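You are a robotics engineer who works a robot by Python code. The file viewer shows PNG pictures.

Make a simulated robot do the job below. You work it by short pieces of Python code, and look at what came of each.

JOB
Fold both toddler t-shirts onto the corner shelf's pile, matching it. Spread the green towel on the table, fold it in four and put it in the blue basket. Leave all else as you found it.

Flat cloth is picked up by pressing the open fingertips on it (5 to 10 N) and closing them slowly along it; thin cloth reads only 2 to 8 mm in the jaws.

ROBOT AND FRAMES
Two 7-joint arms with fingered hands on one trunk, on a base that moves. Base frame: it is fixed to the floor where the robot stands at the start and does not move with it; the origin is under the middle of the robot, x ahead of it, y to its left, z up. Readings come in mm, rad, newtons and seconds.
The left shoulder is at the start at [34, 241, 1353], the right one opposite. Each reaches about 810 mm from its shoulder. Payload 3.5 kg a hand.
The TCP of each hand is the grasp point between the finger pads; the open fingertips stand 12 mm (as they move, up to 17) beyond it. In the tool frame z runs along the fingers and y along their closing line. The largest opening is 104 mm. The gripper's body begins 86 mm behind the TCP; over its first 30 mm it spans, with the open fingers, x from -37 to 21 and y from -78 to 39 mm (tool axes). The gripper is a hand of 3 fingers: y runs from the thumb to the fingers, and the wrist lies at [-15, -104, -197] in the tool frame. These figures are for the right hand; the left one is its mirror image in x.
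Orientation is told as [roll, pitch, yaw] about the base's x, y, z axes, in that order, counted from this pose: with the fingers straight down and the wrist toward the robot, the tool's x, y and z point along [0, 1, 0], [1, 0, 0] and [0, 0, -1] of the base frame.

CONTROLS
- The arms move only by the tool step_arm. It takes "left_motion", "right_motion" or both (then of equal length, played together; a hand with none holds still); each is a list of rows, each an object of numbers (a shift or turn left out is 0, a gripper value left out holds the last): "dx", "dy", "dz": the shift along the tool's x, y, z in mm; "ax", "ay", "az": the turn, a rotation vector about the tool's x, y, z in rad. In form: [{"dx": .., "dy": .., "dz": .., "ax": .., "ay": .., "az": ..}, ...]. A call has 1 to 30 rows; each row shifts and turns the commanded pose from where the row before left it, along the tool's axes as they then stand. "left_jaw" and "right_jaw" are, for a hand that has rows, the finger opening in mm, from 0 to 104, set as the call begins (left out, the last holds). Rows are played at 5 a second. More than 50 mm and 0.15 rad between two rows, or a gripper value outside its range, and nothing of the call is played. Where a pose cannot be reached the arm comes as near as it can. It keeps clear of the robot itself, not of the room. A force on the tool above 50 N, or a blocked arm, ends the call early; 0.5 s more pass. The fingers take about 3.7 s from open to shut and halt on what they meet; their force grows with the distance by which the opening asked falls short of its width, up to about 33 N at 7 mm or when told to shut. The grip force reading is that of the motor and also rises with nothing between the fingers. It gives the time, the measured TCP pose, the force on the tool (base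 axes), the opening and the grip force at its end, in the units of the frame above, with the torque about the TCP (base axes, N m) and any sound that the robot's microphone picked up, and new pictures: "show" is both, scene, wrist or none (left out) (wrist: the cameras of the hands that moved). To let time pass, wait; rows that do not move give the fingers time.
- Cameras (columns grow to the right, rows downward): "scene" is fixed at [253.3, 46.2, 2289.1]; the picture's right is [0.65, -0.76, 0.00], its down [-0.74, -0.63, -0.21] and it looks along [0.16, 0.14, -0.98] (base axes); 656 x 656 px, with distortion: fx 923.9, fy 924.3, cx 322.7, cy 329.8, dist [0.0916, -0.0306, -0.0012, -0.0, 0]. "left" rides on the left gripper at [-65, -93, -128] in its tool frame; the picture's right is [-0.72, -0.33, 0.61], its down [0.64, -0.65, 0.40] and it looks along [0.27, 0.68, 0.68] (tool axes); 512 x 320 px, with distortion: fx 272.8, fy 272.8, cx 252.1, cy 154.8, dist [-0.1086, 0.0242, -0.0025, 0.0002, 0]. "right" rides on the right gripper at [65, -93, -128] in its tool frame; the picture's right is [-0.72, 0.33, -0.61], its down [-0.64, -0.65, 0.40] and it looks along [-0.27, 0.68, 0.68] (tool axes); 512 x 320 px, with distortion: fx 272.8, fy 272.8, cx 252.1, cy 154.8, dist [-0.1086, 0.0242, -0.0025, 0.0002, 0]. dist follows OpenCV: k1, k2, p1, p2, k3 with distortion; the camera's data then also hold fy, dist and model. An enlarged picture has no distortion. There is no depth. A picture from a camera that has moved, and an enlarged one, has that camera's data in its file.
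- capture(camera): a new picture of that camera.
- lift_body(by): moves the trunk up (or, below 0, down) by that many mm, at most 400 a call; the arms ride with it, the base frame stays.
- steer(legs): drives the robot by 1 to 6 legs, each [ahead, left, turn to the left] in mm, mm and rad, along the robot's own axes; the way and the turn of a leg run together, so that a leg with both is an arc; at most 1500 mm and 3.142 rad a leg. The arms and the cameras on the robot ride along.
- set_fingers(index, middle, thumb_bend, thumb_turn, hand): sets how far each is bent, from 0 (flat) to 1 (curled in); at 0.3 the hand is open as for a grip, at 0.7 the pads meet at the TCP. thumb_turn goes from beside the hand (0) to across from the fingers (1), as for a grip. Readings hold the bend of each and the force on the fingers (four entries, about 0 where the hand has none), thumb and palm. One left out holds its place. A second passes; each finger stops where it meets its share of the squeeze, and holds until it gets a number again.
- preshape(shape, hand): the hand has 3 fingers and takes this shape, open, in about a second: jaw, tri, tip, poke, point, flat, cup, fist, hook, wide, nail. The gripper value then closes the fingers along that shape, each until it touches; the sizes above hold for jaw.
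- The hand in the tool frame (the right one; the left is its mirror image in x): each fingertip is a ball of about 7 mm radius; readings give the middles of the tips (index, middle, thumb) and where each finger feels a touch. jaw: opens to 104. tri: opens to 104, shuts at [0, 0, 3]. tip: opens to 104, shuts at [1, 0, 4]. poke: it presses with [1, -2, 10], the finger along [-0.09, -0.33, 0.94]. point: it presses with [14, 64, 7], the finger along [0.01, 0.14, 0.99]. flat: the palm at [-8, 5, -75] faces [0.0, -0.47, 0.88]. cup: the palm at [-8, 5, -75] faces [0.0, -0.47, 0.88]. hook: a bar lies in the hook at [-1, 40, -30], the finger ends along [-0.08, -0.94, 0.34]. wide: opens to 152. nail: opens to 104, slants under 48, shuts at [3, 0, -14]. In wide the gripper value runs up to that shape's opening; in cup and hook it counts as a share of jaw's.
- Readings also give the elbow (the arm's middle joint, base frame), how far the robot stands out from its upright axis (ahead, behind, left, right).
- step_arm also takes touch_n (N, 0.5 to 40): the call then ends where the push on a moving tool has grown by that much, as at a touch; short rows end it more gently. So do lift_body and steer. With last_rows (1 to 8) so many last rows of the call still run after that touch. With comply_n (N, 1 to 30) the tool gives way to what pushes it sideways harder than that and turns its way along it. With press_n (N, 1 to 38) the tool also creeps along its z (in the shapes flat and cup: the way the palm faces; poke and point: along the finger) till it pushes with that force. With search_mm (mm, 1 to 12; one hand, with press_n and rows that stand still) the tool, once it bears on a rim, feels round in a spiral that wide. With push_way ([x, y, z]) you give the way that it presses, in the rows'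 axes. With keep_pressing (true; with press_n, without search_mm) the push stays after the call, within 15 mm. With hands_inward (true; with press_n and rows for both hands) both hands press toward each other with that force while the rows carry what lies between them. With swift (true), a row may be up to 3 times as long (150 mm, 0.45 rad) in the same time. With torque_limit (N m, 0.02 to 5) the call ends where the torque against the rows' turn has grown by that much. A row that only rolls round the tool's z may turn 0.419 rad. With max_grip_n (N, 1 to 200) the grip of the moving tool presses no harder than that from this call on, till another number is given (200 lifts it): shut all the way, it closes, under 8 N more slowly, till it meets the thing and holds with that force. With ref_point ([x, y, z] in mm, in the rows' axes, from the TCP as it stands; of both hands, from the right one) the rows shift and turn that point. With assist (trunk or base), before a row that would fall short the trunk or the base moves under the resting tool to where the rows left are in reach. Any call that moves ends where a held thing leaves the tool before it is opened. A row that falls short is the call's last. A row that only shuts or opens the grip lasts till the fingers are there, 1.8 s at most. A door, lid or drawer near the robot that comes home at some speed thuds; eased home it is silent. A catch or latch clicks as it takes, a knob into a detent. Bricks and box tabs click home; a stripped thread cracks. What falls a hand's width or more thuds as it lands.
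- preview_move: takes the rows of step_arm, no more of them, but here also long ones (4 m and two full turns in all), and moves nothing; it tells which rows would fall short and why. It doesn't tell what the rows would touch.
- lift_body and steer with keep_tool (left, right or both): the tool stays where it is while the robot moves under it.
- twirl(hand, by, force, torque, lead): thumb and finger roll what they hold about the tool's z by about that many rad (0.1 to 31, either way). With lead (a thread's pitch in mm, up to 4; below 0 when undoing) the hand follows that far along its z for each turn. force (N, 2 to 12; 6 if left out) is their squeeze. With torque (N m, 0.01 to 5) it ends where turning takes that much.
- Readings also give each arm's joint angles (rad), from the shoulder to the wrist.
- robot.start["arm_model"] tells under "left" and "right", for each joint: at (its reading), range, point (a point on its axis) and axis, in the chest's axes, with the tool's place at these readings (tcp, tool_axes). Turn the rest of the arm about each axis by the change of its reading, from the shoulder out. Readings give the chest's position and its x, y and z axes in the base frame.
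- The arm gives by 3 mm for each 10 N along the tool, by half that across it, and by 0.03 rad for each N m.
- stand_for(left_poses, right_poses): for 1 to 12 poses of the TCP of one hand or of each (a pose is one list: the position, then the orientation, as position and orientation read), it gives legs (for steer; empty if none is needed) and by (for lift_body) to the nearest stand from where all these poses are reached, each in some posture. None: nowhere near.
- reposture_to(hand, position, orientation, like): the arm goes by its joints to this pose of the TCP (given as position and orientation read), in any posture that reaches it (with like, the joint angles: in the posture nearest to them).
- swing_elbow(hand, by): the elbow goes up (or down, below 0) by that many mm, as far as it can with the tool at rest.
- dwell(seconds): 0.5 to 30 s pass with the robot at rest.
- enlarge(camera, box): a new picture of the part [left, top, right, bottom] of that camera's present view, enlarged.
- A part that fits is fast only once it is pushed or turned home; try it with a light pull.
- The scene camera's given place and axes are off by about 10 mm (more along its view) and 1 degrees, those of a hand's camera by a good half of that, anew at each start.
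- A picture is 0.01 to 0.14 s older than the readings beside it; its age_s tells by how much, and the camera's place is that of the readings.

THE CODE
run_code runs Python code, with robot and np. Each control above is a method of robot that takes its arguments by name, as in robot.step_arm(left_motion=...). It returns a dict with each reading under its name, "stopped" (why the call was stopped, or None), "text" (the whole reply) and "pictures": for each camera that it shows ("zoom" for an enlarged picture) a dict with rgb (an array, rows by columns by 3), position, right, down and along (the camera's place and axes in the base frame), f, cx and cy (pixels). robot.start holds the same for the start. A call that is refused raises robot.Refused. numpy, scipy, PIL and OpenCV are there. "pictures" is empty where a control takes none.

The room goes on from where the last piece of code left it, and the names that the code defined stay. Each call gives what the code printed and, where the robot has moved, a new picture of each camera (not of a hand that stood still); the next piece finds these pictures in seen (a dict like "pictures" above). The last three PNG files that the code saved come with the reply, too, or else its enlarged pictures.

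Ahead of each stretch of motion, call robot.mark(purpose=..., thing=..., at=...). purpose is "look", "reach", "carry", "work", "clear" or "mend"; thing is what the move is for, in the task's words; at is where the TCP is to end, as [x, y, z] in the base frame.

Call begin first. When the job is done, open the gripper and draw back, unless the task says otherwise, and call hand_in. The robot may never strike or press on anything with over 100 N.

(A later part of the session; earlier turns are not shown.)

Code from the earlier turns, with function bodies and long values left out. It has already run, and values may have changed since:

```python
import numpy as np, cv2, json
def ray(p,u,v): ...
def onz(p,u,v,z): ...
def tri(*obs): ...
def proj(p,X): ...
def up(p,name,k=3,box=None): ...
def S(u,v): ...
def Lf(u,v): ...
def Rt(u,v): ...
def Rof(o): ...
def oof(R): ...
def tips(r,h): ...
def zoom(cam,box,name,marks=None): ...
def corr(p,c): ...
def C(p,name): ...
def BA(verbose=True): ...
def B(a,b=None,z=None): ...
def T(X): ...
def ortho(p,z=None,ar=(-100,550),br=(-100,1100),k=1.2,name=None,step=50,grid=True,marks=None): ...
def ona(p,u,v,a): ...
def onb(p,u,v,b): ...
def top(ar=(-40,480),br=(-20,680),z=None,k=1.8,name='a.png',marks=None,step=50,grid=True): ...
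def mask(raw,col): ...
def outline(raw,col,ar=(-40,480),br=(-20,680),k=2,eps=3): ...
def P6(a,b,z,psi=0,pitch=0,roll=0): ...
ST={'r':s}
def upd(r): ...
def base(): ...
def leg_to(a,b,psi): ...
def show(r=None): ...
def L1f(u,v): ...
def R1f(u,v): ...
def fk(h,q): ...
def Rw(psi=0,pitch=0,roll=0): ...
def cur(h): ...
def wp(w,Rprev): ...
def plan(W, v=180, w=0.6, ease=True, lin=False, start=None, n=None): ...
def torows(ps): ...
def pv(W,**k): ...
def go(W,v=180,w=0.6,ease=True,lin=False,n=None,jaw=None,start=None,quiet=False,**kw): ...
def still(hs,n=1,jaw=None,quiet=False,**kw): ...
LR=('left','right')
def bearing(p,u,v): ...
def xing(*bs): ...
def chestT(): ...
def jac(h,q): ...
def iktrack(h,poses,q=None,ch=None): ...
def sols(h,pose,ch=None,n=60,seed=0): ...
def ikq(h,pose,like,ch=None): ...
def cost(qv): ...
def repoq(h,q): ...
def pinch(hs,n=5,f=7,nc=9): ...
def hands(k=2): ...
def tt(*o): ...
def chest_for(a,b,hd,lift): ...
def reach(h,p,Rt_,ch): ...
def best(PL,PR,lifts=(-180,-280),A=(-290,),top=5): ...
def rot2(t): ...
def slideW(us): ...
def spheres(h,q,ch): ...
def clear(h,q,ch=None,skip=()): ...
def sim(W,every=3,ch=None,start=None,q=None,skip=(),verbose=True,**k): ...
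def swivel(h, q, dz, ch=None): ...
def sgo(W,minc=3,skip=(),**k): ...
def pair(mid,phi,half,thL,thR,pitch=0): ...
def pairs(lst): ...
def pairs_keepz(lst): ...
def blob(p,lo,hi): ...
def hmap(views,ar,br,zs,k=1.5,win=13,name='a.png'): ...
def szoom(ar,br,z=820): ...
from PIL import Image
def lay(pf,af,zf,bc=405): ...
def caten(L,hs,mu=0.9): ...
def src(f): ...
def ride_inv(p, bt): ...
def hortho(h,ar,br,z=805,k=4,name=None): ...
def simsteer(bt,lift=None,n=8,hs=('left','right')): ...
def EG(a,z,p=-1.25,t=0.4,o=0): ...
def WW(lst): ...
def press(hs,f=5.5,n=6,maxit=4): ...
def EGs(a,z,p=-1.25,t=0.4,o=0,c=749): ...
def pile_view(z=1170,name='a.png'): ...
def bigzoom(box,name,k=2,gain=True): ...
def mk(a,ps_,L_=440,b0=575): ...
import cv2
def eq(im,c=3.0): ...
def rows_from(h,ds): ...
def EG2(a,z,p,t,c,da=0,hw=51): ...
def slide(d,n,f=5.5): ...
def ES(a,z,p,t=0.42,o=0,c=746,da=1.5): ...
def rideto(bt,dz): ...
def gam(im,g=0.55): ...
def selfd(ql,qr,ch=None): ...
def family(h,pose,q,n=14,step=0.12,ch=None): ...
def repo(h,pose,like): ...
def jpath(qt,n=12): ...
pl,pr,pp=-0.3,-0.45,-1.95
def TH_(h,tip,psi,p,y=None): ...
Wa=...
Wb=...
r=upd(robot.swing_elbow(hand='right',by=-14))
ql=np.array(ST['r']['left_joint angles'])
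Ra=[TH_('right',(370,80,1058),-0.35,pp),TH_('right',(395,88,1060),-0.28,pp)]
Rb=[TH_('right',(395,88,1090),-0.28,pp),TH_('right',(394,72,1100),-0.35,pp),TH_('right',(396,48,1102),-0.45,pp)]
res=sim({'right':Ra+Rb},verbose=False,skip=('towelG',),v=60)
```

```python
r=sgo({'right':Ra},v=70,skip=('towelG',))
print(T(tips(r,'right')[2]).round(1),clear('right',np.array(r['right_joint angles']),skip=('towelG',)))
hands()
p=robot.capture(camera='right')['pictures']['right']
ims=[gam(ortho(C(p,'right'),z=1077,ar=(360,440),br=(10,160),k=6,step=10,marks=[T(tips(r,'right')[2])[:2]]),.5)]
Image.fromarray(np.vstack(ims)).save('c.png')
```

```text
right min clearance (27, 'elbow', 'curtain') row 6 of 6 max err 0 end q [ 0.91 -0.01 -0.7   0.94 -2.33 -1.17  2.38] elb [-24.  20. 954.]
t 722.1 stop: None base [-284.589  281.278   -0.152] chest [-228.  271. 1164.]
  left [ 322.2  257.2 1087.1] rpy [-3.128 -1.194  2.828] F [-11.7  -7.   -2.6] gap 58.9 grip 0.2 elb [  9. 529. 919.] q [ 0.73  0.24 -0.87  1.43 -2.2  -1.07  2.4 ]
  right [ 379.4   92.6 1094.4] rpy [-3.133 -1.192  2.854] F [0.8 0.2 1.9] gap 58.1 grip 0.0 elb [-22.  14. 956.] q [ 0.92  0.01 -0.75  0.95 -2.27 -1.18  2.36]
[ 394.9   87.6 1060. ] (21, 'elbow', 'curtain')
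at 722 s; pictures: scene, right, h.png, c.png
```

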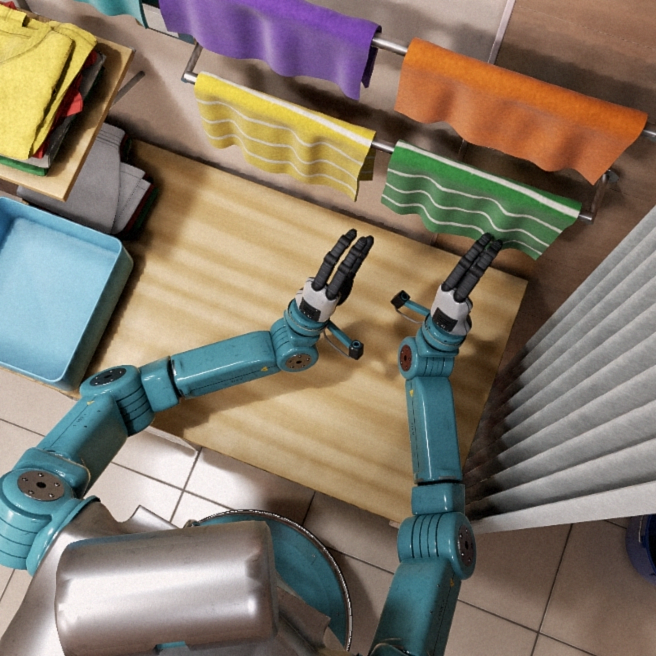

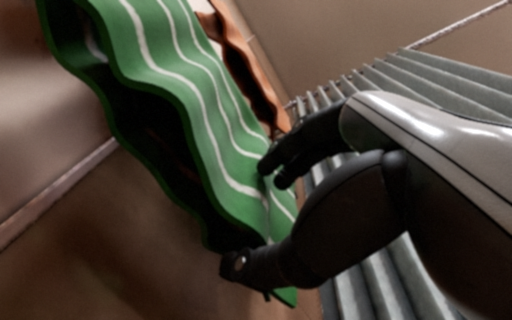

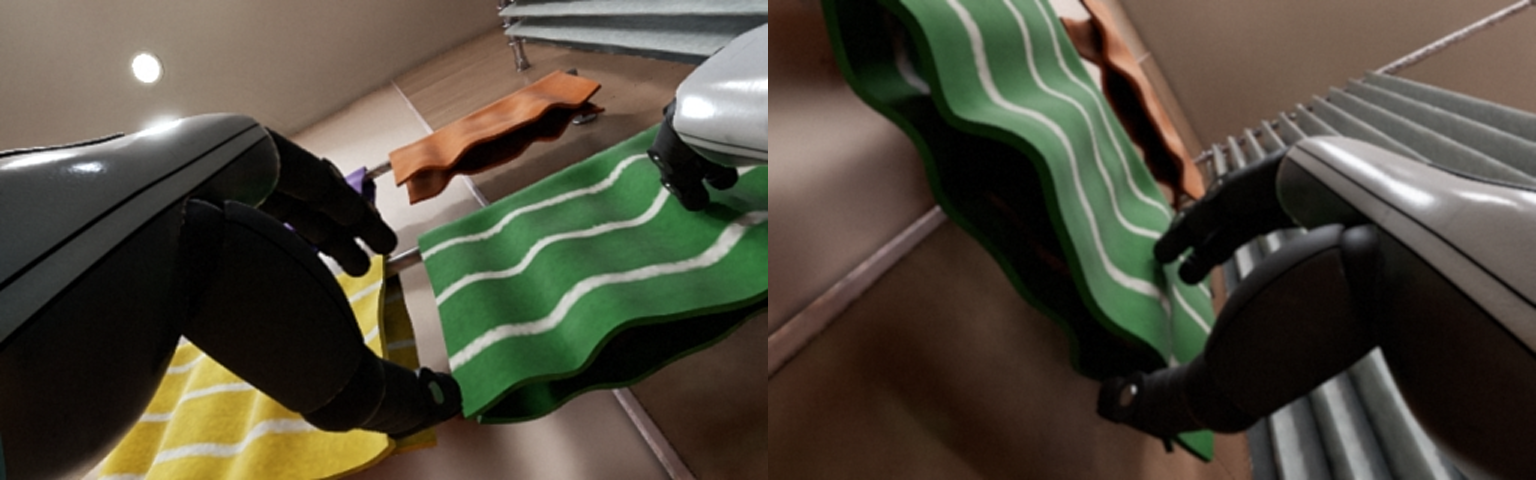

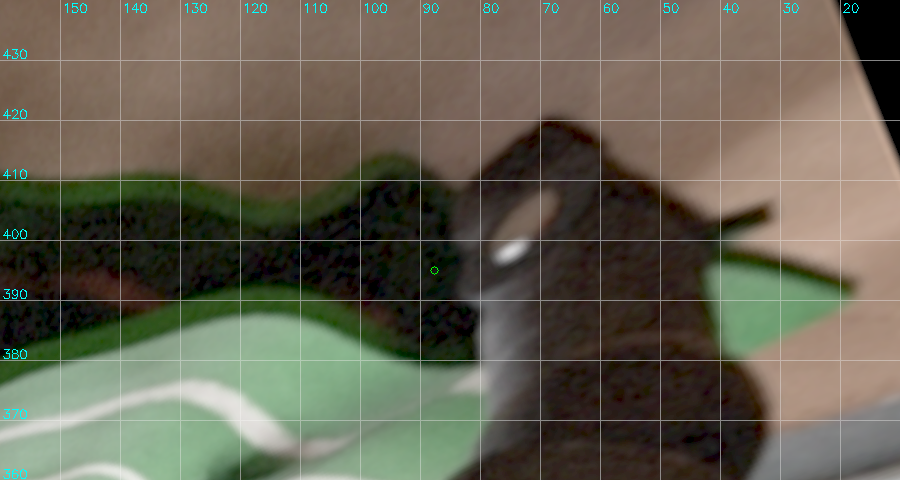

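```python
r=sgo({'right':[TH_('right',(394,88,1090),-0.28,pp),TH_('right',(393,72,1100),-0.35,pp),TH_('right',(394,50,1102),-0.45,pp)]},v=45,skip=('towelG',))
print(T(tips(r,'right')[2]).round(1),clear('right',np.array(r['right_joint angles']),skip=('towelG',)))
z=robot.enlarge(camera='right',box=[110,100,420,320])['pictures']['zoom']; Image.fromarray(gam(z['rgb'],.5)).resize((1024,640),Image.LANCZOS).save('b.png')
z=zoom('scene',[365,130,605,310],'a.png')
```

```text
right min clearance (16, 'elbow', 'curtain') row 6 of 9 max err 0 end q [ 0.93  0.02 -0.66  1.05 -2.24 -1.12  2.16] elb [-19.   9. 959.]
t 724.3 stop: None base [-284.589  281.278   -0.152] chest [-228.  271. 1164.]
  left [ 322.3  257.3 1087.1] rpy [-3.128 -1.194  2.828] F [-11.5  -6.8  -2.4] gap 58.9 grip 0.0 elb [  9. 529. 919.] q [ 0.73  0.24 -0.87  1.43 -2.2  -1.07  2.4 ]
  right [ 380.1   57.3 1136.6] rpy [-3.14  -1.187  2.69 ] F [1.2 0.7 1.5] gap 58.1 grip 0.1 elb [-18.   7. 961.] q [ 0.94  0.02 -0.67  1.04 -2.23 -1.13  2.16]
[ 394.7   49.8 1102.3] (14, 'elbow', 'curtain')
at 725 s; pictures: scene, right, b.png, a.png
```

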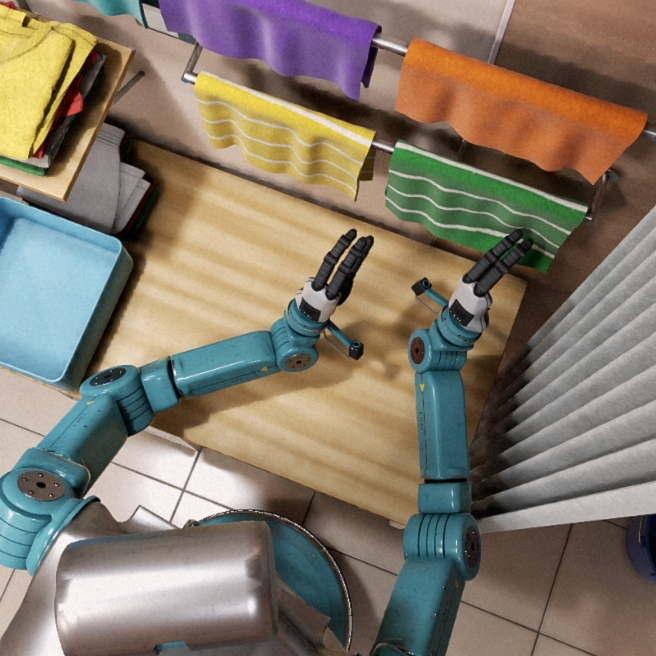

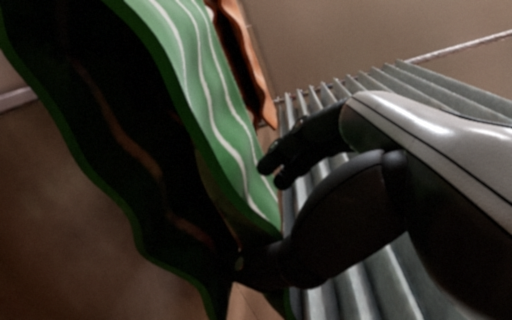

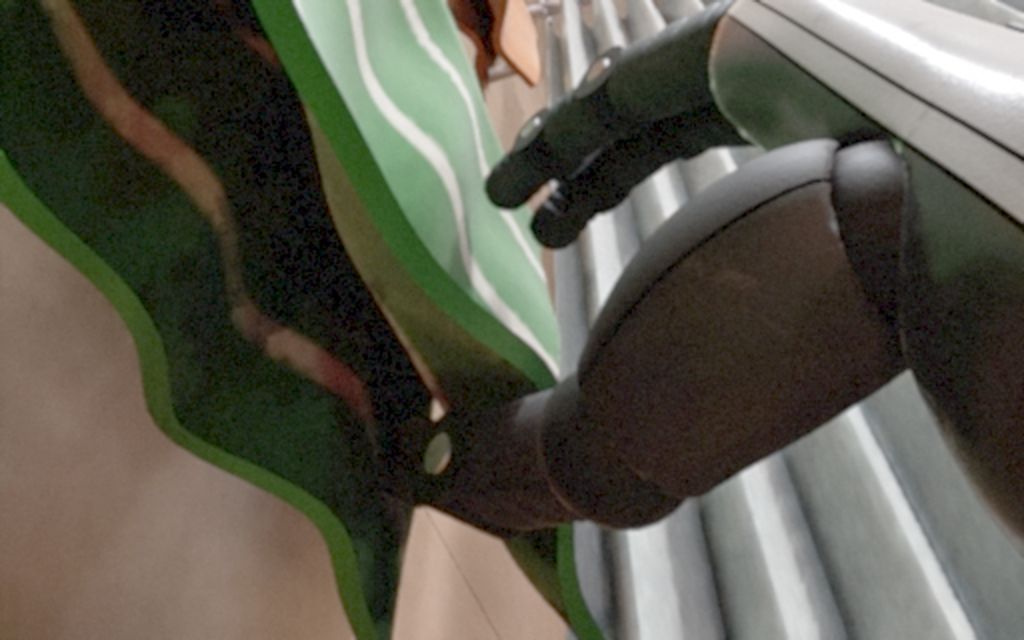

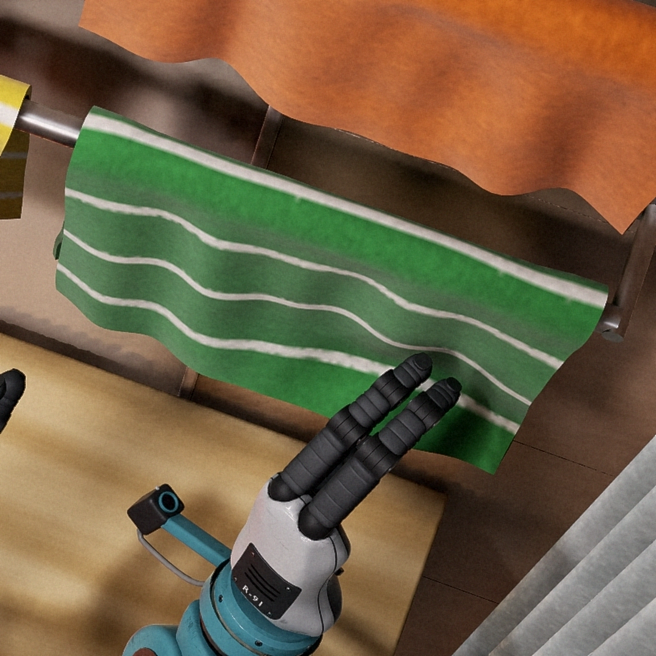

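```python
pl_=robot.capture(camera='left')['pictures']['left'];pr_=robot.capture(camera='right')['pictures']['right']
zg=robot.enlarge(camera='scene',box=[365,130,605,310])['pictures']['zoom']
ims=[gam(ortho(C(pl_,'left'),z=1078,ar=(330,440),br=(-20,280),k=4,step=10),.5),ortho(C(zg,'scene'),z=1078,ar=(330,440),br=(-20,280),k=4,step=10)]
Image.fromarray(np.vstack(ims)).save('c.png')
```

```text
at 725 s; pictures: c.png
```

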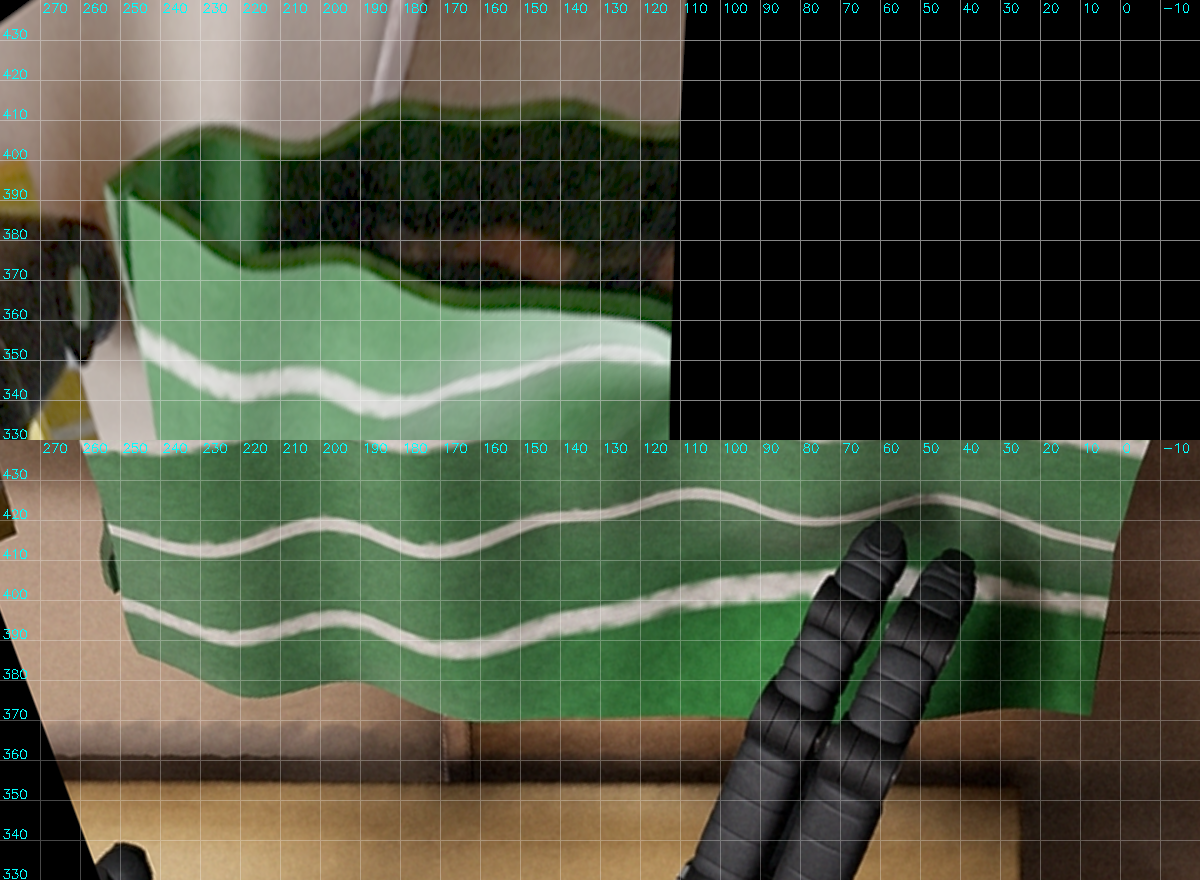

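```python
pl=-0.35
La=[TH_('left',(368,228,1058),pl,pp),TH_('left',(392,221,1061),pl,pp)]
Lb=[TH_('left',(392,222,1086),pl,pp),TH_('left',(391,229,1099),pl,pp)]
res=sim({'left':La+Lb},verbose=False,skip=('towelG',),v=60); qr=np.array(ST['r']['right_joint angles'])
sd=[selfd(a[0],qr) for a in res['left'][0]]; print(min(sd))
if min(sd)[0]>5:
    r=sgo({'left':La},v=70,skip=('towelG',),quiet=True)
    p=robot.capture(camera='left')['pictures']['left']
    Image.fromarray(gam(ortho(C(p,'left'),z=1078,ar=(350,440),br=(130,280),k=6,step=10,marks=[T(tips(r,'left')[2])[:2]]),.5)).save('c.png')
    show()
```

```text
left min clearance (22, 'thumb', 'towelY') row 10 of 10 max err 0 end q [ 0.93  0.17 -0.86  1.24 -2.18 -1.    2.52] elb [ 51. 500. 956.]
(8, 'cam', 'wrist')
left min clearance (35, 'elbow', 'basket') row 0 of 6 max err 0 end q [ 0.92  0.12 -0.91  1.09 -2.23 -1.11  2.59] elb [ 48. 487. 953.]
t 726.4 stop: None base [-284.589  281.278   -0.152] chest [-228.  271. 1164.]
  left [ 376.7  226.7 1095.4] rpy [ 3.124 -1.187  2.808] F [-12.4  -6.8  -2.1] gap 58.9 grip 0.0 elb [ 50. 486. 955.] q [ 0.93  0.12 -0.92  1.08 -2.22 -1.12  2.59]
  right [ 380.1   57.7 1136.3] rpy [ 3.141 -1.189  2.692] F [1.1 0.9 1.7] gap 58.1 grip 0.1 elb [-18.   7. 961.] q [ 0.94  0.02 -0.67  1.04 -2.23 -1.13  2.16]
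at 726 s; pictures: scene, left, c.png
```

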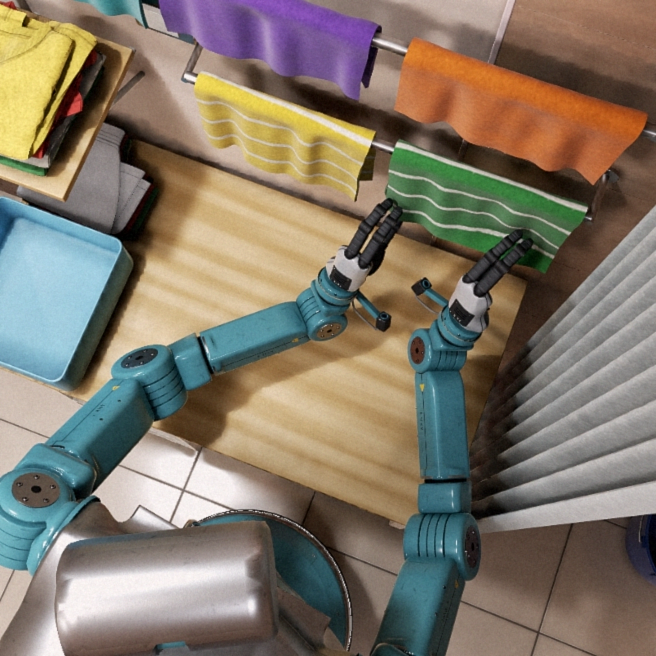

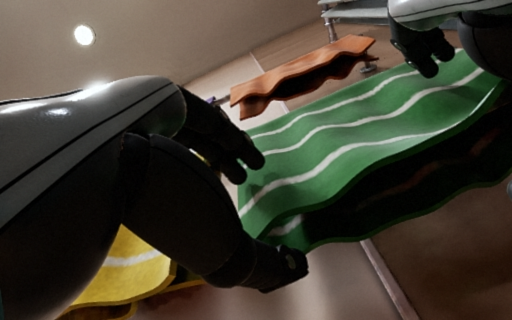

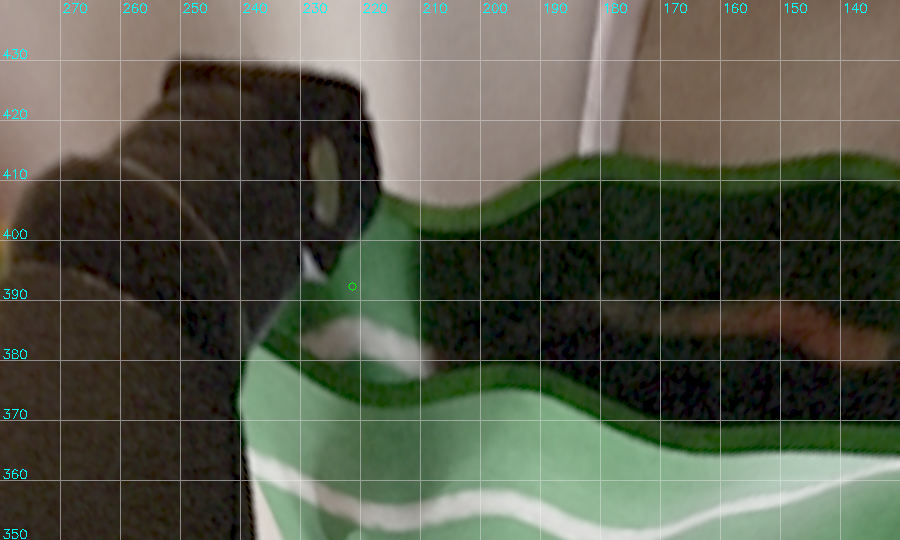

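```python
r=sgo({'left':[TH_('left',(391,222,1086),pl,pp),TH_('left',(390,226,1099),pl,pp)]},v=45,skip=('towelG',))
z=robot.enlarge(camera='left',box=[150,100,460,320])['pictures']['zoom']; Image.fromarray(gam(z['rgb'],.5)).resize((1024,640),Image.LANCZOS).save('b.png')
z=zoom('scene',[350,120,600,320],'a.png')
```

```text
left min clearance (24, 'thumb', 'towelY') row 6 of 6 max err 0 end q [ 0.93  0.16 -0.87  1.23 -2.17 -1.01  2.51] elb [ 52. 499. 957.]
t 728.0 stop: None base [-284.589  281.278   -0.152] chest [-228.  271. 1164.]
  left [ 374.6  232.  1133. ] rpy [ 3.141 -1.195  2.795] F [-11.4  -6.7  -2.8] gap 58.9 grip 0.0 elb [ 52. 500. 957.] q [ 0.93  0.17 -0.88  1.24 -2.16 -1.    2.5 ]
  right [ 380.1   57.6 1136.4] rpy [-3.14  -1.189  2.69 ] F [1.2 0.5 1.8] gap 58.1 grip 0.0 elb [-18.   7. 961.] q [ 0.94  0.02 -0.67  1.04 -2.23 -1.13  2.16]
at 728 s; pictures: scene, left, b.png, a.png
```

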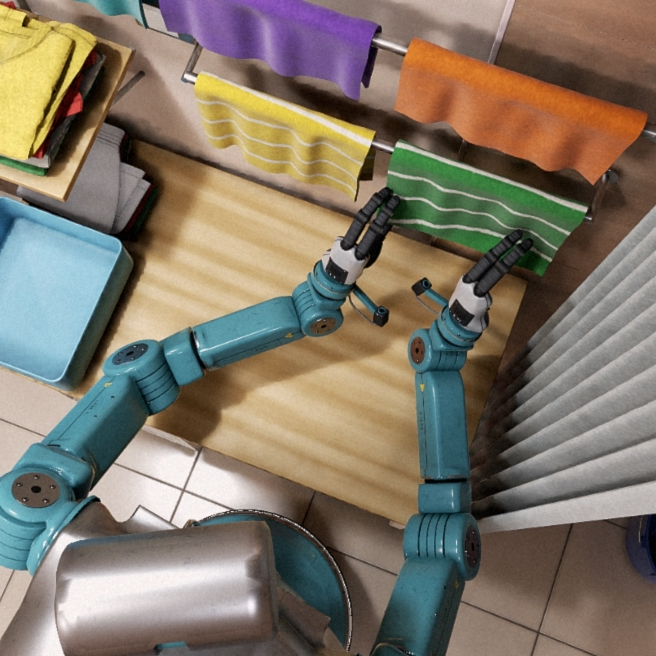

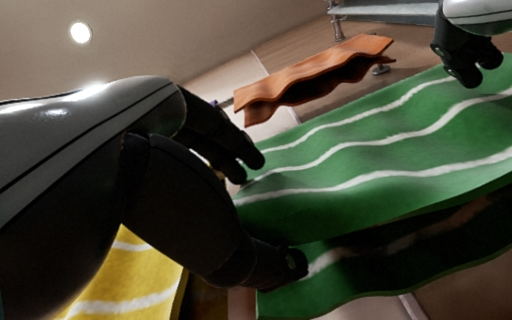

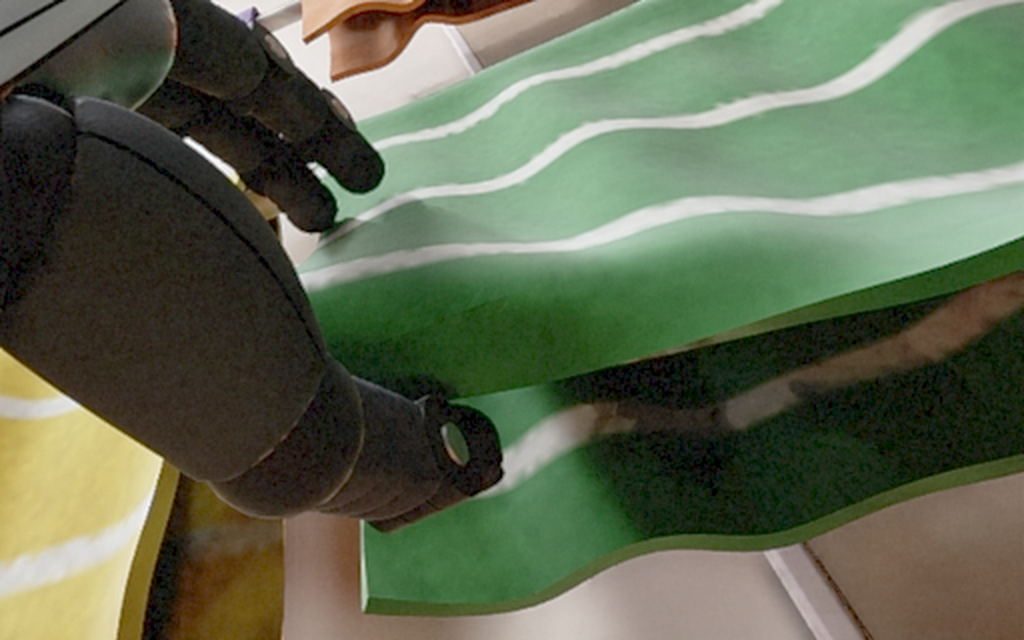

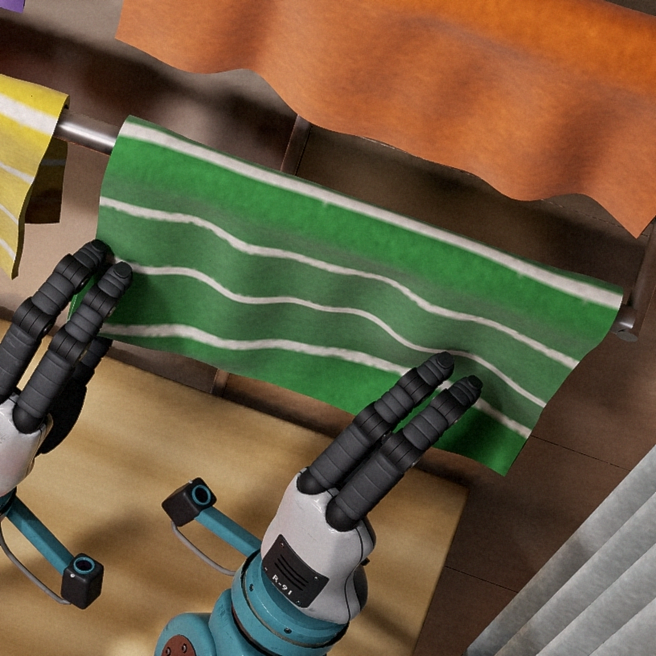

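```python
tp=tips(ST['r'],'left')
z=robot.enlarge(camera='left',box=[220,190,380,290])['pictures']['zoom']; im=gam(z['rgb'],.45).copy()
for q_ in proj(C(z,'left'),[tp[2]]): cv2.circle(im,(int(q_[0]),int(q_[1])),4,(255,0,0),1)
Image.fromarray(im).resize((1024,640),Image.LANCZOS).save('b.png')
p=robot.capture(camera='right')['pictures']['right']; im=gam(p['rgb'],.5).copy(); print(proj(C(p,'right'),tp))
Image.fromarray(im).resize((1024,640),Image.LANCZOS).save('c.png')
bigzoom([355,175,435,255],'a.png',1.3)
```

```text
[[ 176.602 -105.028]
 [ 150.127 -136.389]
 [  19.068 -153.14 ]]
at 728 s; pictures: b.png, c.png, a.png
```

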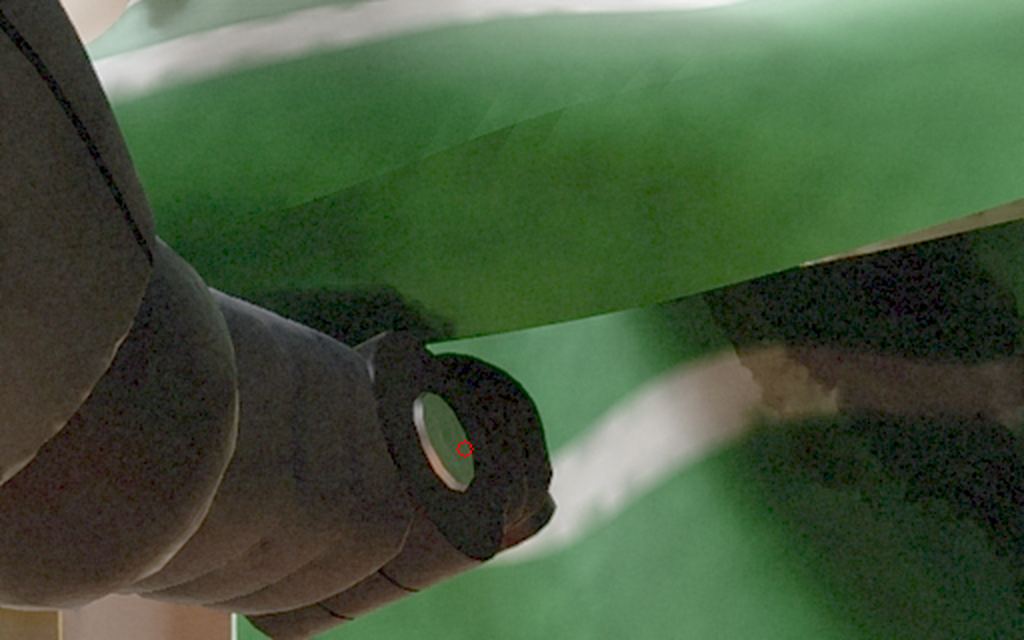

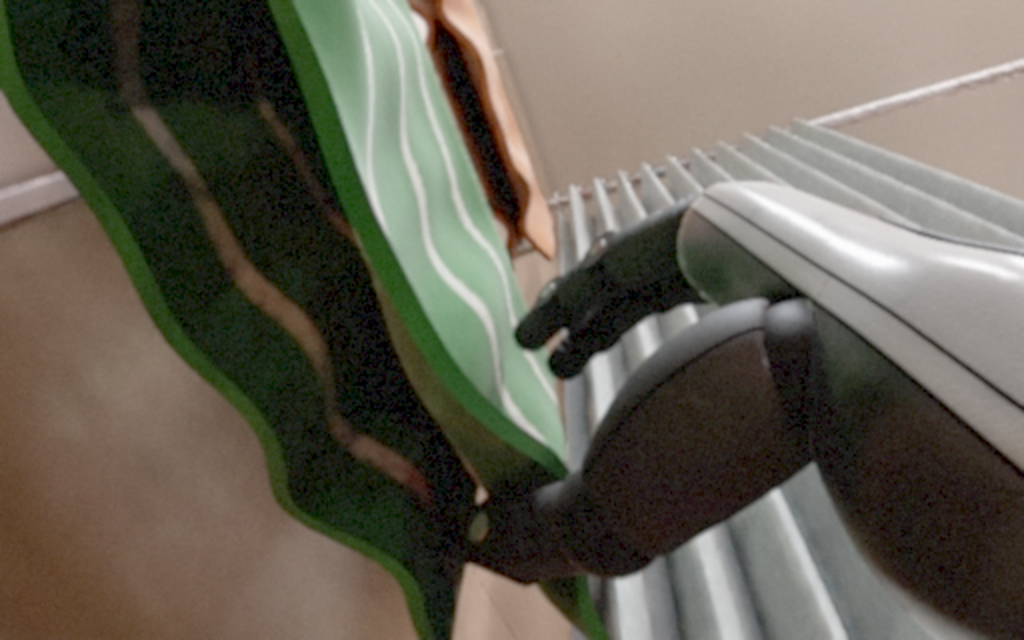

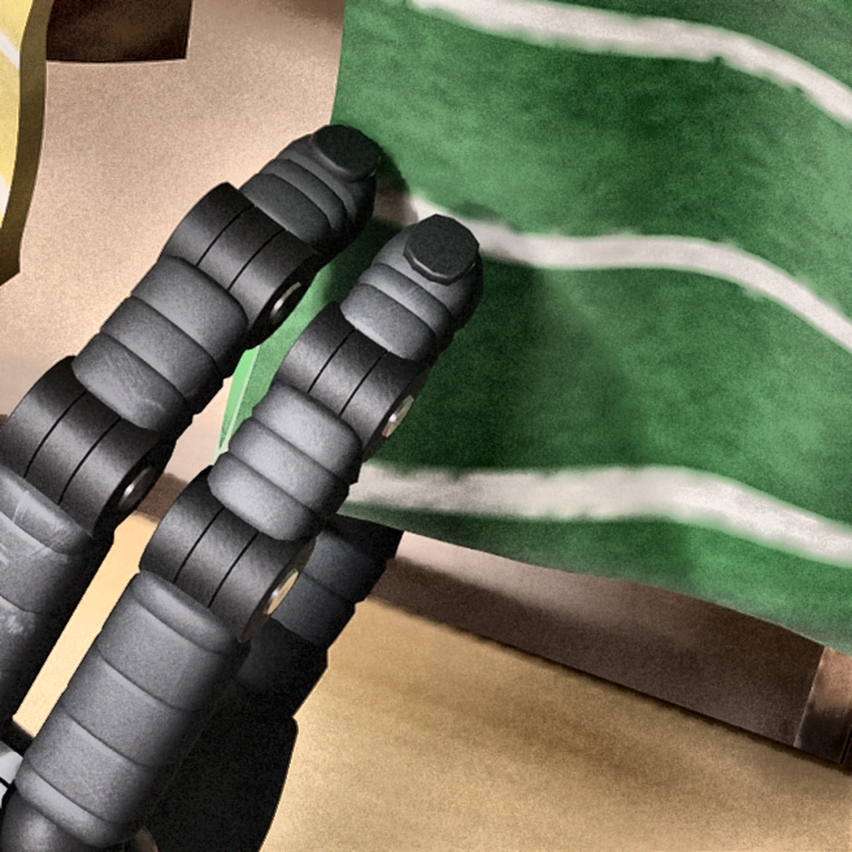

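```python
r=sgo({'left':[TH_('left',(362,231,1096),pl,pp)],'right':[TH_('right',(372,46,1099),-0.45,pp)]},v=40,skip=('towelG',))
z=robot.enlarge(camera='left',box=[150,100,460,320])['pictures']['zoom']; Image.fromarray(gam(z['rgb'],.5)).resize((1024,640),Image.LANCZOS).save('b.png')
z=robot.enlarge(camera='right',box=[110,100,420,320])['pictures']['zoom']; Image.fromarray(gam(z['rgb'],.5)).resize((1024,640),Image.LANCZOS).save('c.png')
z=zoom('scene',[350,120,600,320],'a.png')
```

```text
left min clearance (24, 'thumb', 'towelY') row 0 of 5 max err 0 end q [ 0.86  0.21 -0.87  1.39 -2.15 -0.98  2.42] elb [ 37. 515. 941.]
right min clearance (14, 'elbow', 'curtain') row 0 of 5 max err 0 end q [ 0.86  0.07 -0.66  1.2  -2.21 -1.09  2.1 ] elb [-37.  -4. 942.]
t 729.5 stop: None base [-284.589  281.278   -0.152] chest [-228.  271. 1164.]
  left [ 346.8  237.4 1130.3] rpy [-3.124 -1.19   2.777] F [-11.6  -6.5  -0.8] gap 58.9 grip 0.1 elb [ 34. 511. 939.] q [ 0.84  0.19 -0.85  1.38 -2.17 -0.97  2.44]
  right [ 357.3   53.1 1133. ] rpy [-3.14  -1.189  2.69 ] F [ 1.3 -0.1  1.5] gap 58.1 grip 0.0 elb [-37.  -5. 943.] q [ 0.86  0.07 -0.66  1.2  -2.21 -1.09  2.1 ]
at 730 s; pictures: scene, right, left, b.png, c.png, a.png
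```

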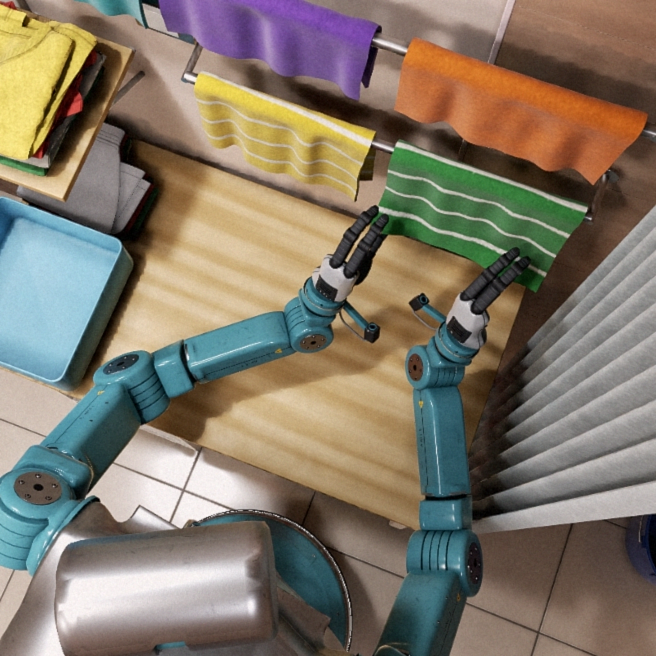

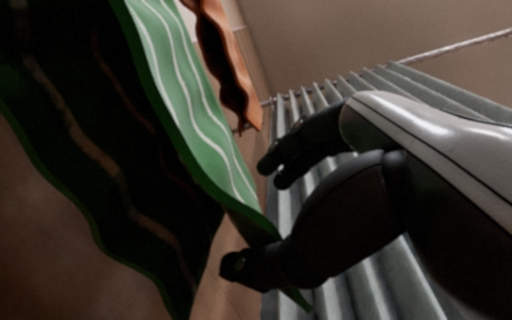

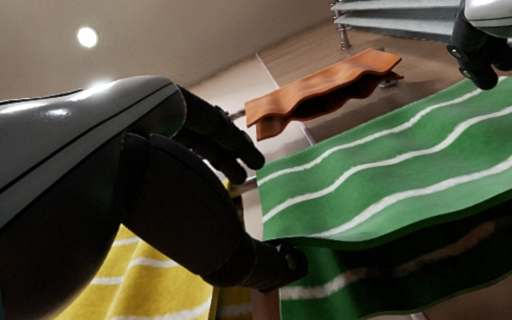

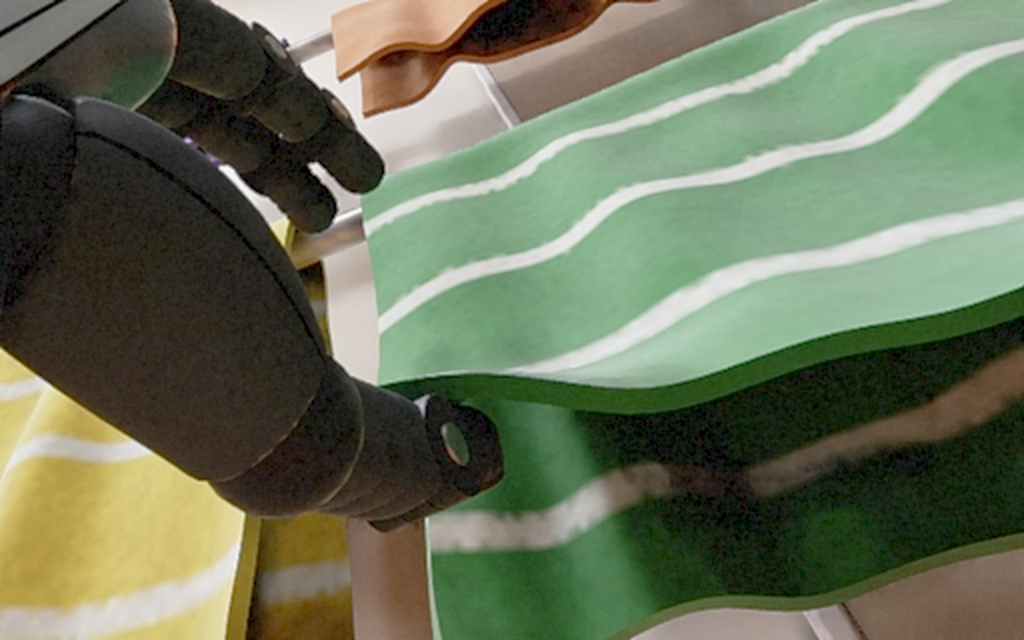

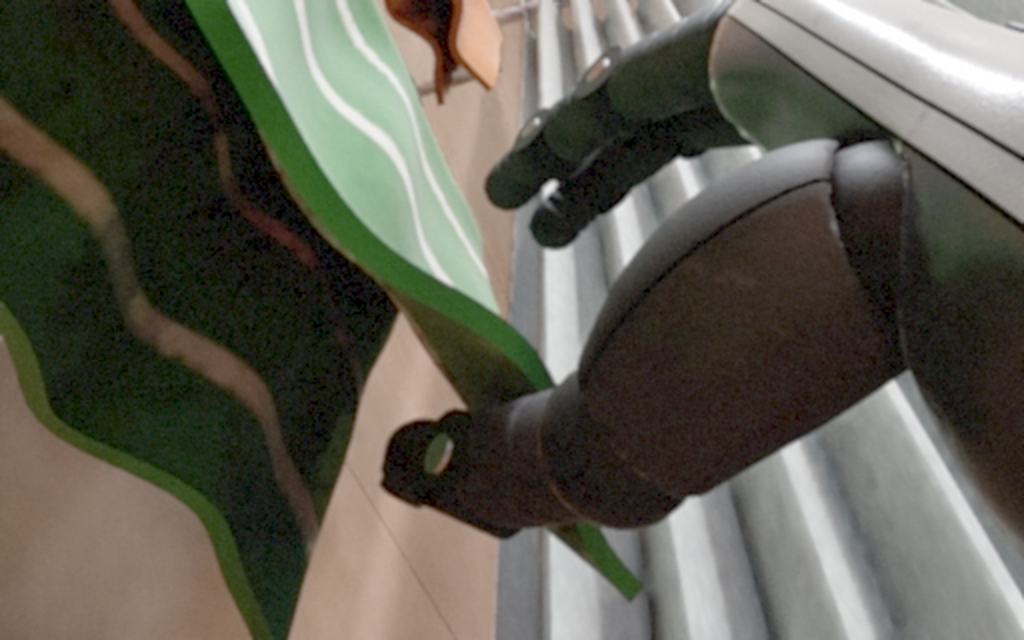

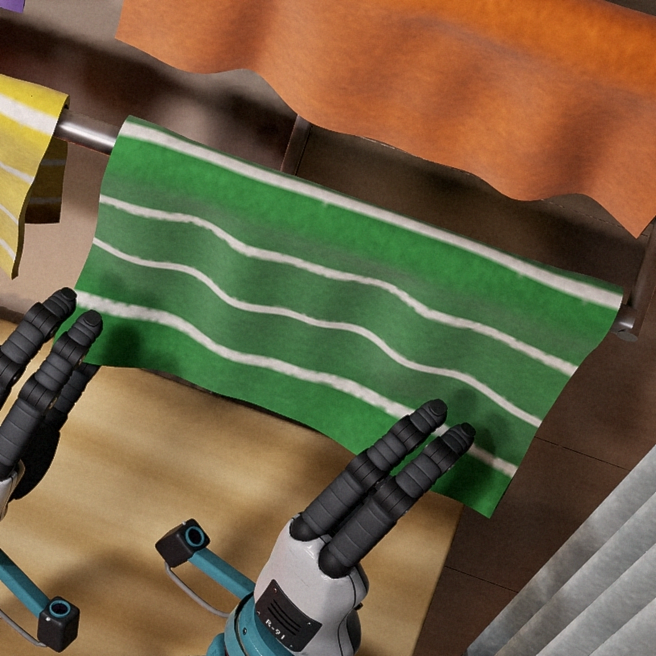

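```python
W={}
for h,psi in (('left',pl),('right',-0.45)):
    p,R=cur(h); x=p-21*R[:,1]; W[h]=[(*x,psi,pp,0)]
r=sgo(W,n=10,ease=False,jaw=0,skip=('towelG',),quiet=True)
r=still(LR,n=3)
print(r['left_fingertips'],r['right_fingertips'])
hands()
z=zoom('scene',[350,120,600,320],'a.png')
```

```text
left min clearance (43, 'thumb', 'towelY') row 7 of 10 max err 0 end q [ 0.86  0.18 -0.87  1.29 -2.2  -1.03  2.49] elb [ 36. 506. 941.]
right min clearance (16, 'fore', 'curtain') row 0 of 10 max err 0 end q [ 0.87  0.06 -0.68  1.1  -2.23 -1.15  2.16] elb [-34.  -2. 946.]
t 733.1 stop: None base [-284.589  281.278   -0.152] chest [-228.  271. 1164.]
  left [ 354.4  234.3 1111.5] rpy [-3.138 -1.192  2.786] F [-11.4  -6.5  -0.7] gap 0.0 grip 33.1 elb [ 37. 507. 942.] q [ 0.86  0.18 -0.88  1.29 -2.2  -1.03  2.49]
  right [ 364.4   50.1 1113. ] rpy [ 3.126 -1.194  2.706] F [ 0.8 -0.2  2.4] gap 0.0 grip 33.7 elb [-33.  -1. 946.] q [ 0.87  0.06 -0.68  1.1  -2.22 -1.16  2.16]
[[-7.2, 0.3, 3.5], [10.3, 1.6, 4.7], [-0.8, -10.5, 3.8]] [[7.6, 5.3, 4.6], [-12.1, 4.5, 5.4], [-0.2, -8.8, 3.9]]
at 733 s; pictures: scene, right, left, h.png, a.png
```

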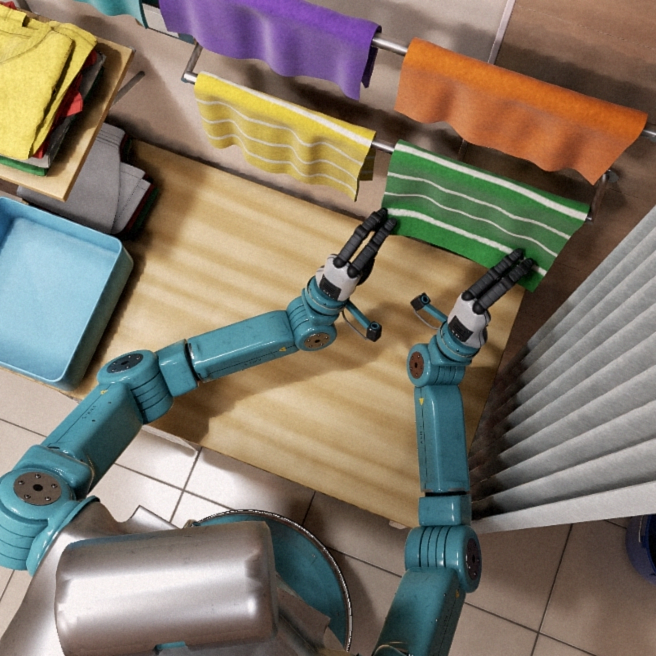

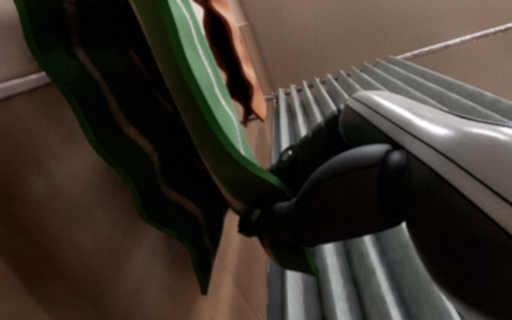

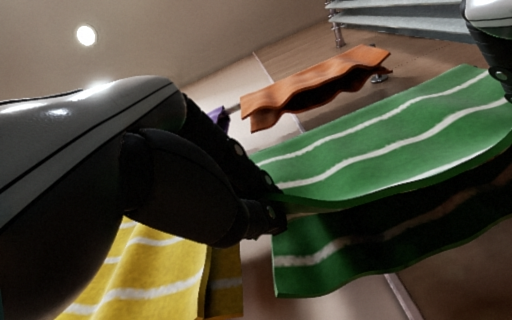

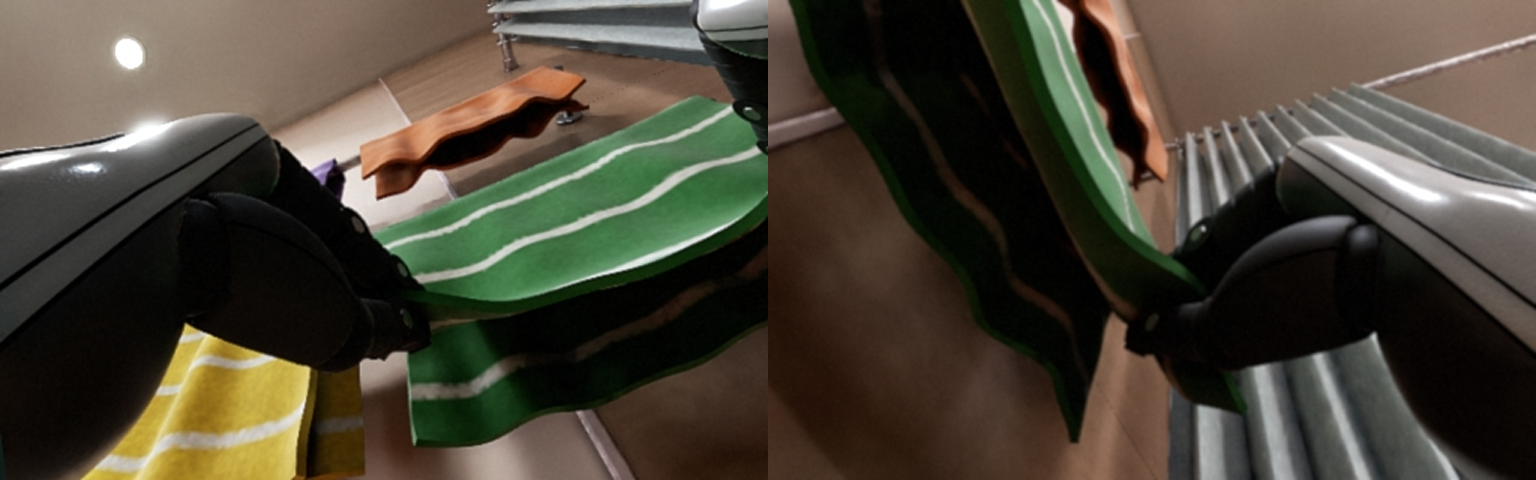

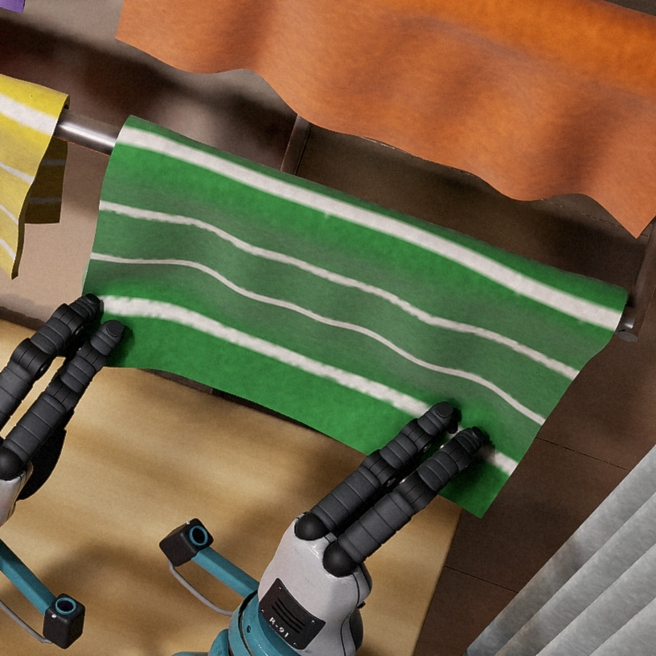

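```python
def TW(a,z,p,c,hw=94,psl=-0.35,psr=-0.42,da=-4): return (a+da,c+hw,z,psl,p,0),(a-da,c-hw,z,psr,p,0)
W1=WW([TW(320,1190,-1.7,146),TW(265,1300,-1.4,150),TW(225,1385,-1.2,155)])
res=sim(W1,every=3,skip=('towelG',)); print(min(selfd(a[0],b[0]) for a,b in zip(res['left'][0],res['right'][0])))
```

```text
left min clearance (37, 'elbow', 'table') row 3 of 10 max err 0 end q [ 1.49 -0.06 -0.47  2.17 -0.11 -1.65  0.42] elb [ 117.  429. 1113.]
   0 [ 354.  234. 1112.] elb [ 37. 507. 942.] q [ 0.86  0.18 -0.88  1.29 -2.2  -1.03  2.49] err 0 0.0 (42, 'thumb', 'towelY')
   3 [ 317.  240. 1187.] elb [-12. 484. 905.] q [ 0.65  0.06 -0.53  1.87 -1.67 -0.38  1.7 ] err 0 0.0 (37, 'elbow', 'table')
   6 [ 272.  243. 1278.] elb [ 62. 491. 969.] q [ 0.97  0.12 -0.63  2.21 -0.5  -0.96  0.68] err 0 0.0 (88, 'elbow', 'basket')
   9 [ 228.  248. 1370.] elb [ 114.  437. 1089.] q [ 1.41 -0.03 -0.51  2.21 -0.14 -1.57  0.45] err 0 0.0 (165, 'fing', 'upper')
   10 [ 221.  249. 1385.] elb [ 117.  429. 1113.] q [ 1.49 -0.06 -0.47  2.17 -0.11 -1.65  0.42] err 0 0.0 (171, 'fing', 'upper')
right min clearance (16, 'fore', 'curtain') row 1 of 10 max err 0 end q [ 1.35 -0.37 -0.28  2.06 -0.72 -1.48  0.01] elb [  38.  105. 1082.]
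   0 [ 364.   50. 1113.] elb [-33.  -1. 946.] q [ 0.88  0.06 -0.68  1.1  -2.23 -1.16  2.16] err 0 0.0 (17, 'fore', 'curtain')
   3 [ 325.   52. 1187.] elb [-71.  30. 912.] q [ 0.68 -0.05 -0.43  1.73 -1.85 -0.61  1.52] err 0 0.0 (54, 'fore', 'curtain')
   6 [ 280.   55. 1278.] elb [-43. 106. 948.] q [ 0.79 -0.33 -0.31  2.08 -0.91 -0.73  0.29] err 0 0.0 (86, 'elbow', 'table')
   9 [ 236.   60. 1370.] elb [  30.  107. 1057.] q [ 1.26 -0.37 -0.3   2.09 -0.74 -1.38  0.03] err 0 0.0 (87, 'elbow', 'curtain')
   10 [ 229.   61. 1385.] elb [  38.  105. 1082.] q [ 1.35 -0.37 -0.28  2.06 -0.72 -1.48  0.01] err 0 0.0 (85, 'elbow', 'curtain')
(23, 'cam', 'wrist')
at 733 s; pictures: none, as the robot has not moved
```

```python
robot.mark(purpose='carry',thing='green towel',at=list(B(30,470,825)))
r=upd(robot.steer(legs=[leg_to(-425,290,-0.152)])); show()
hands()
```

```text
t 735.0 stop: None base [-424.746  284.468   -0.149] chest [-367.  280. 1164.]
  left [ 215.8  242.7 1110.5] rpy [-3.138 -1.194  2.786] F [-12.3  -5.6  -1.7] gap 0.0 grip 33.0 elb [-102.  515.  941.] q [ 0.86  0.18 -0.88  1.29 -2.2  -1.03  2.49]
  right [ 225.5   58.6 1113. ] rpy [ 3.126 -1.195  2.706] F [0.7 0.3 1.6] gap 0.0 grip 32.9 elb [-172.    8.  946.] q [ 0.87  0.06 -0.68  1.1  -2.22 -1.16  2.16]
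at 735 s; pictures: scene, right, left, h.png
```

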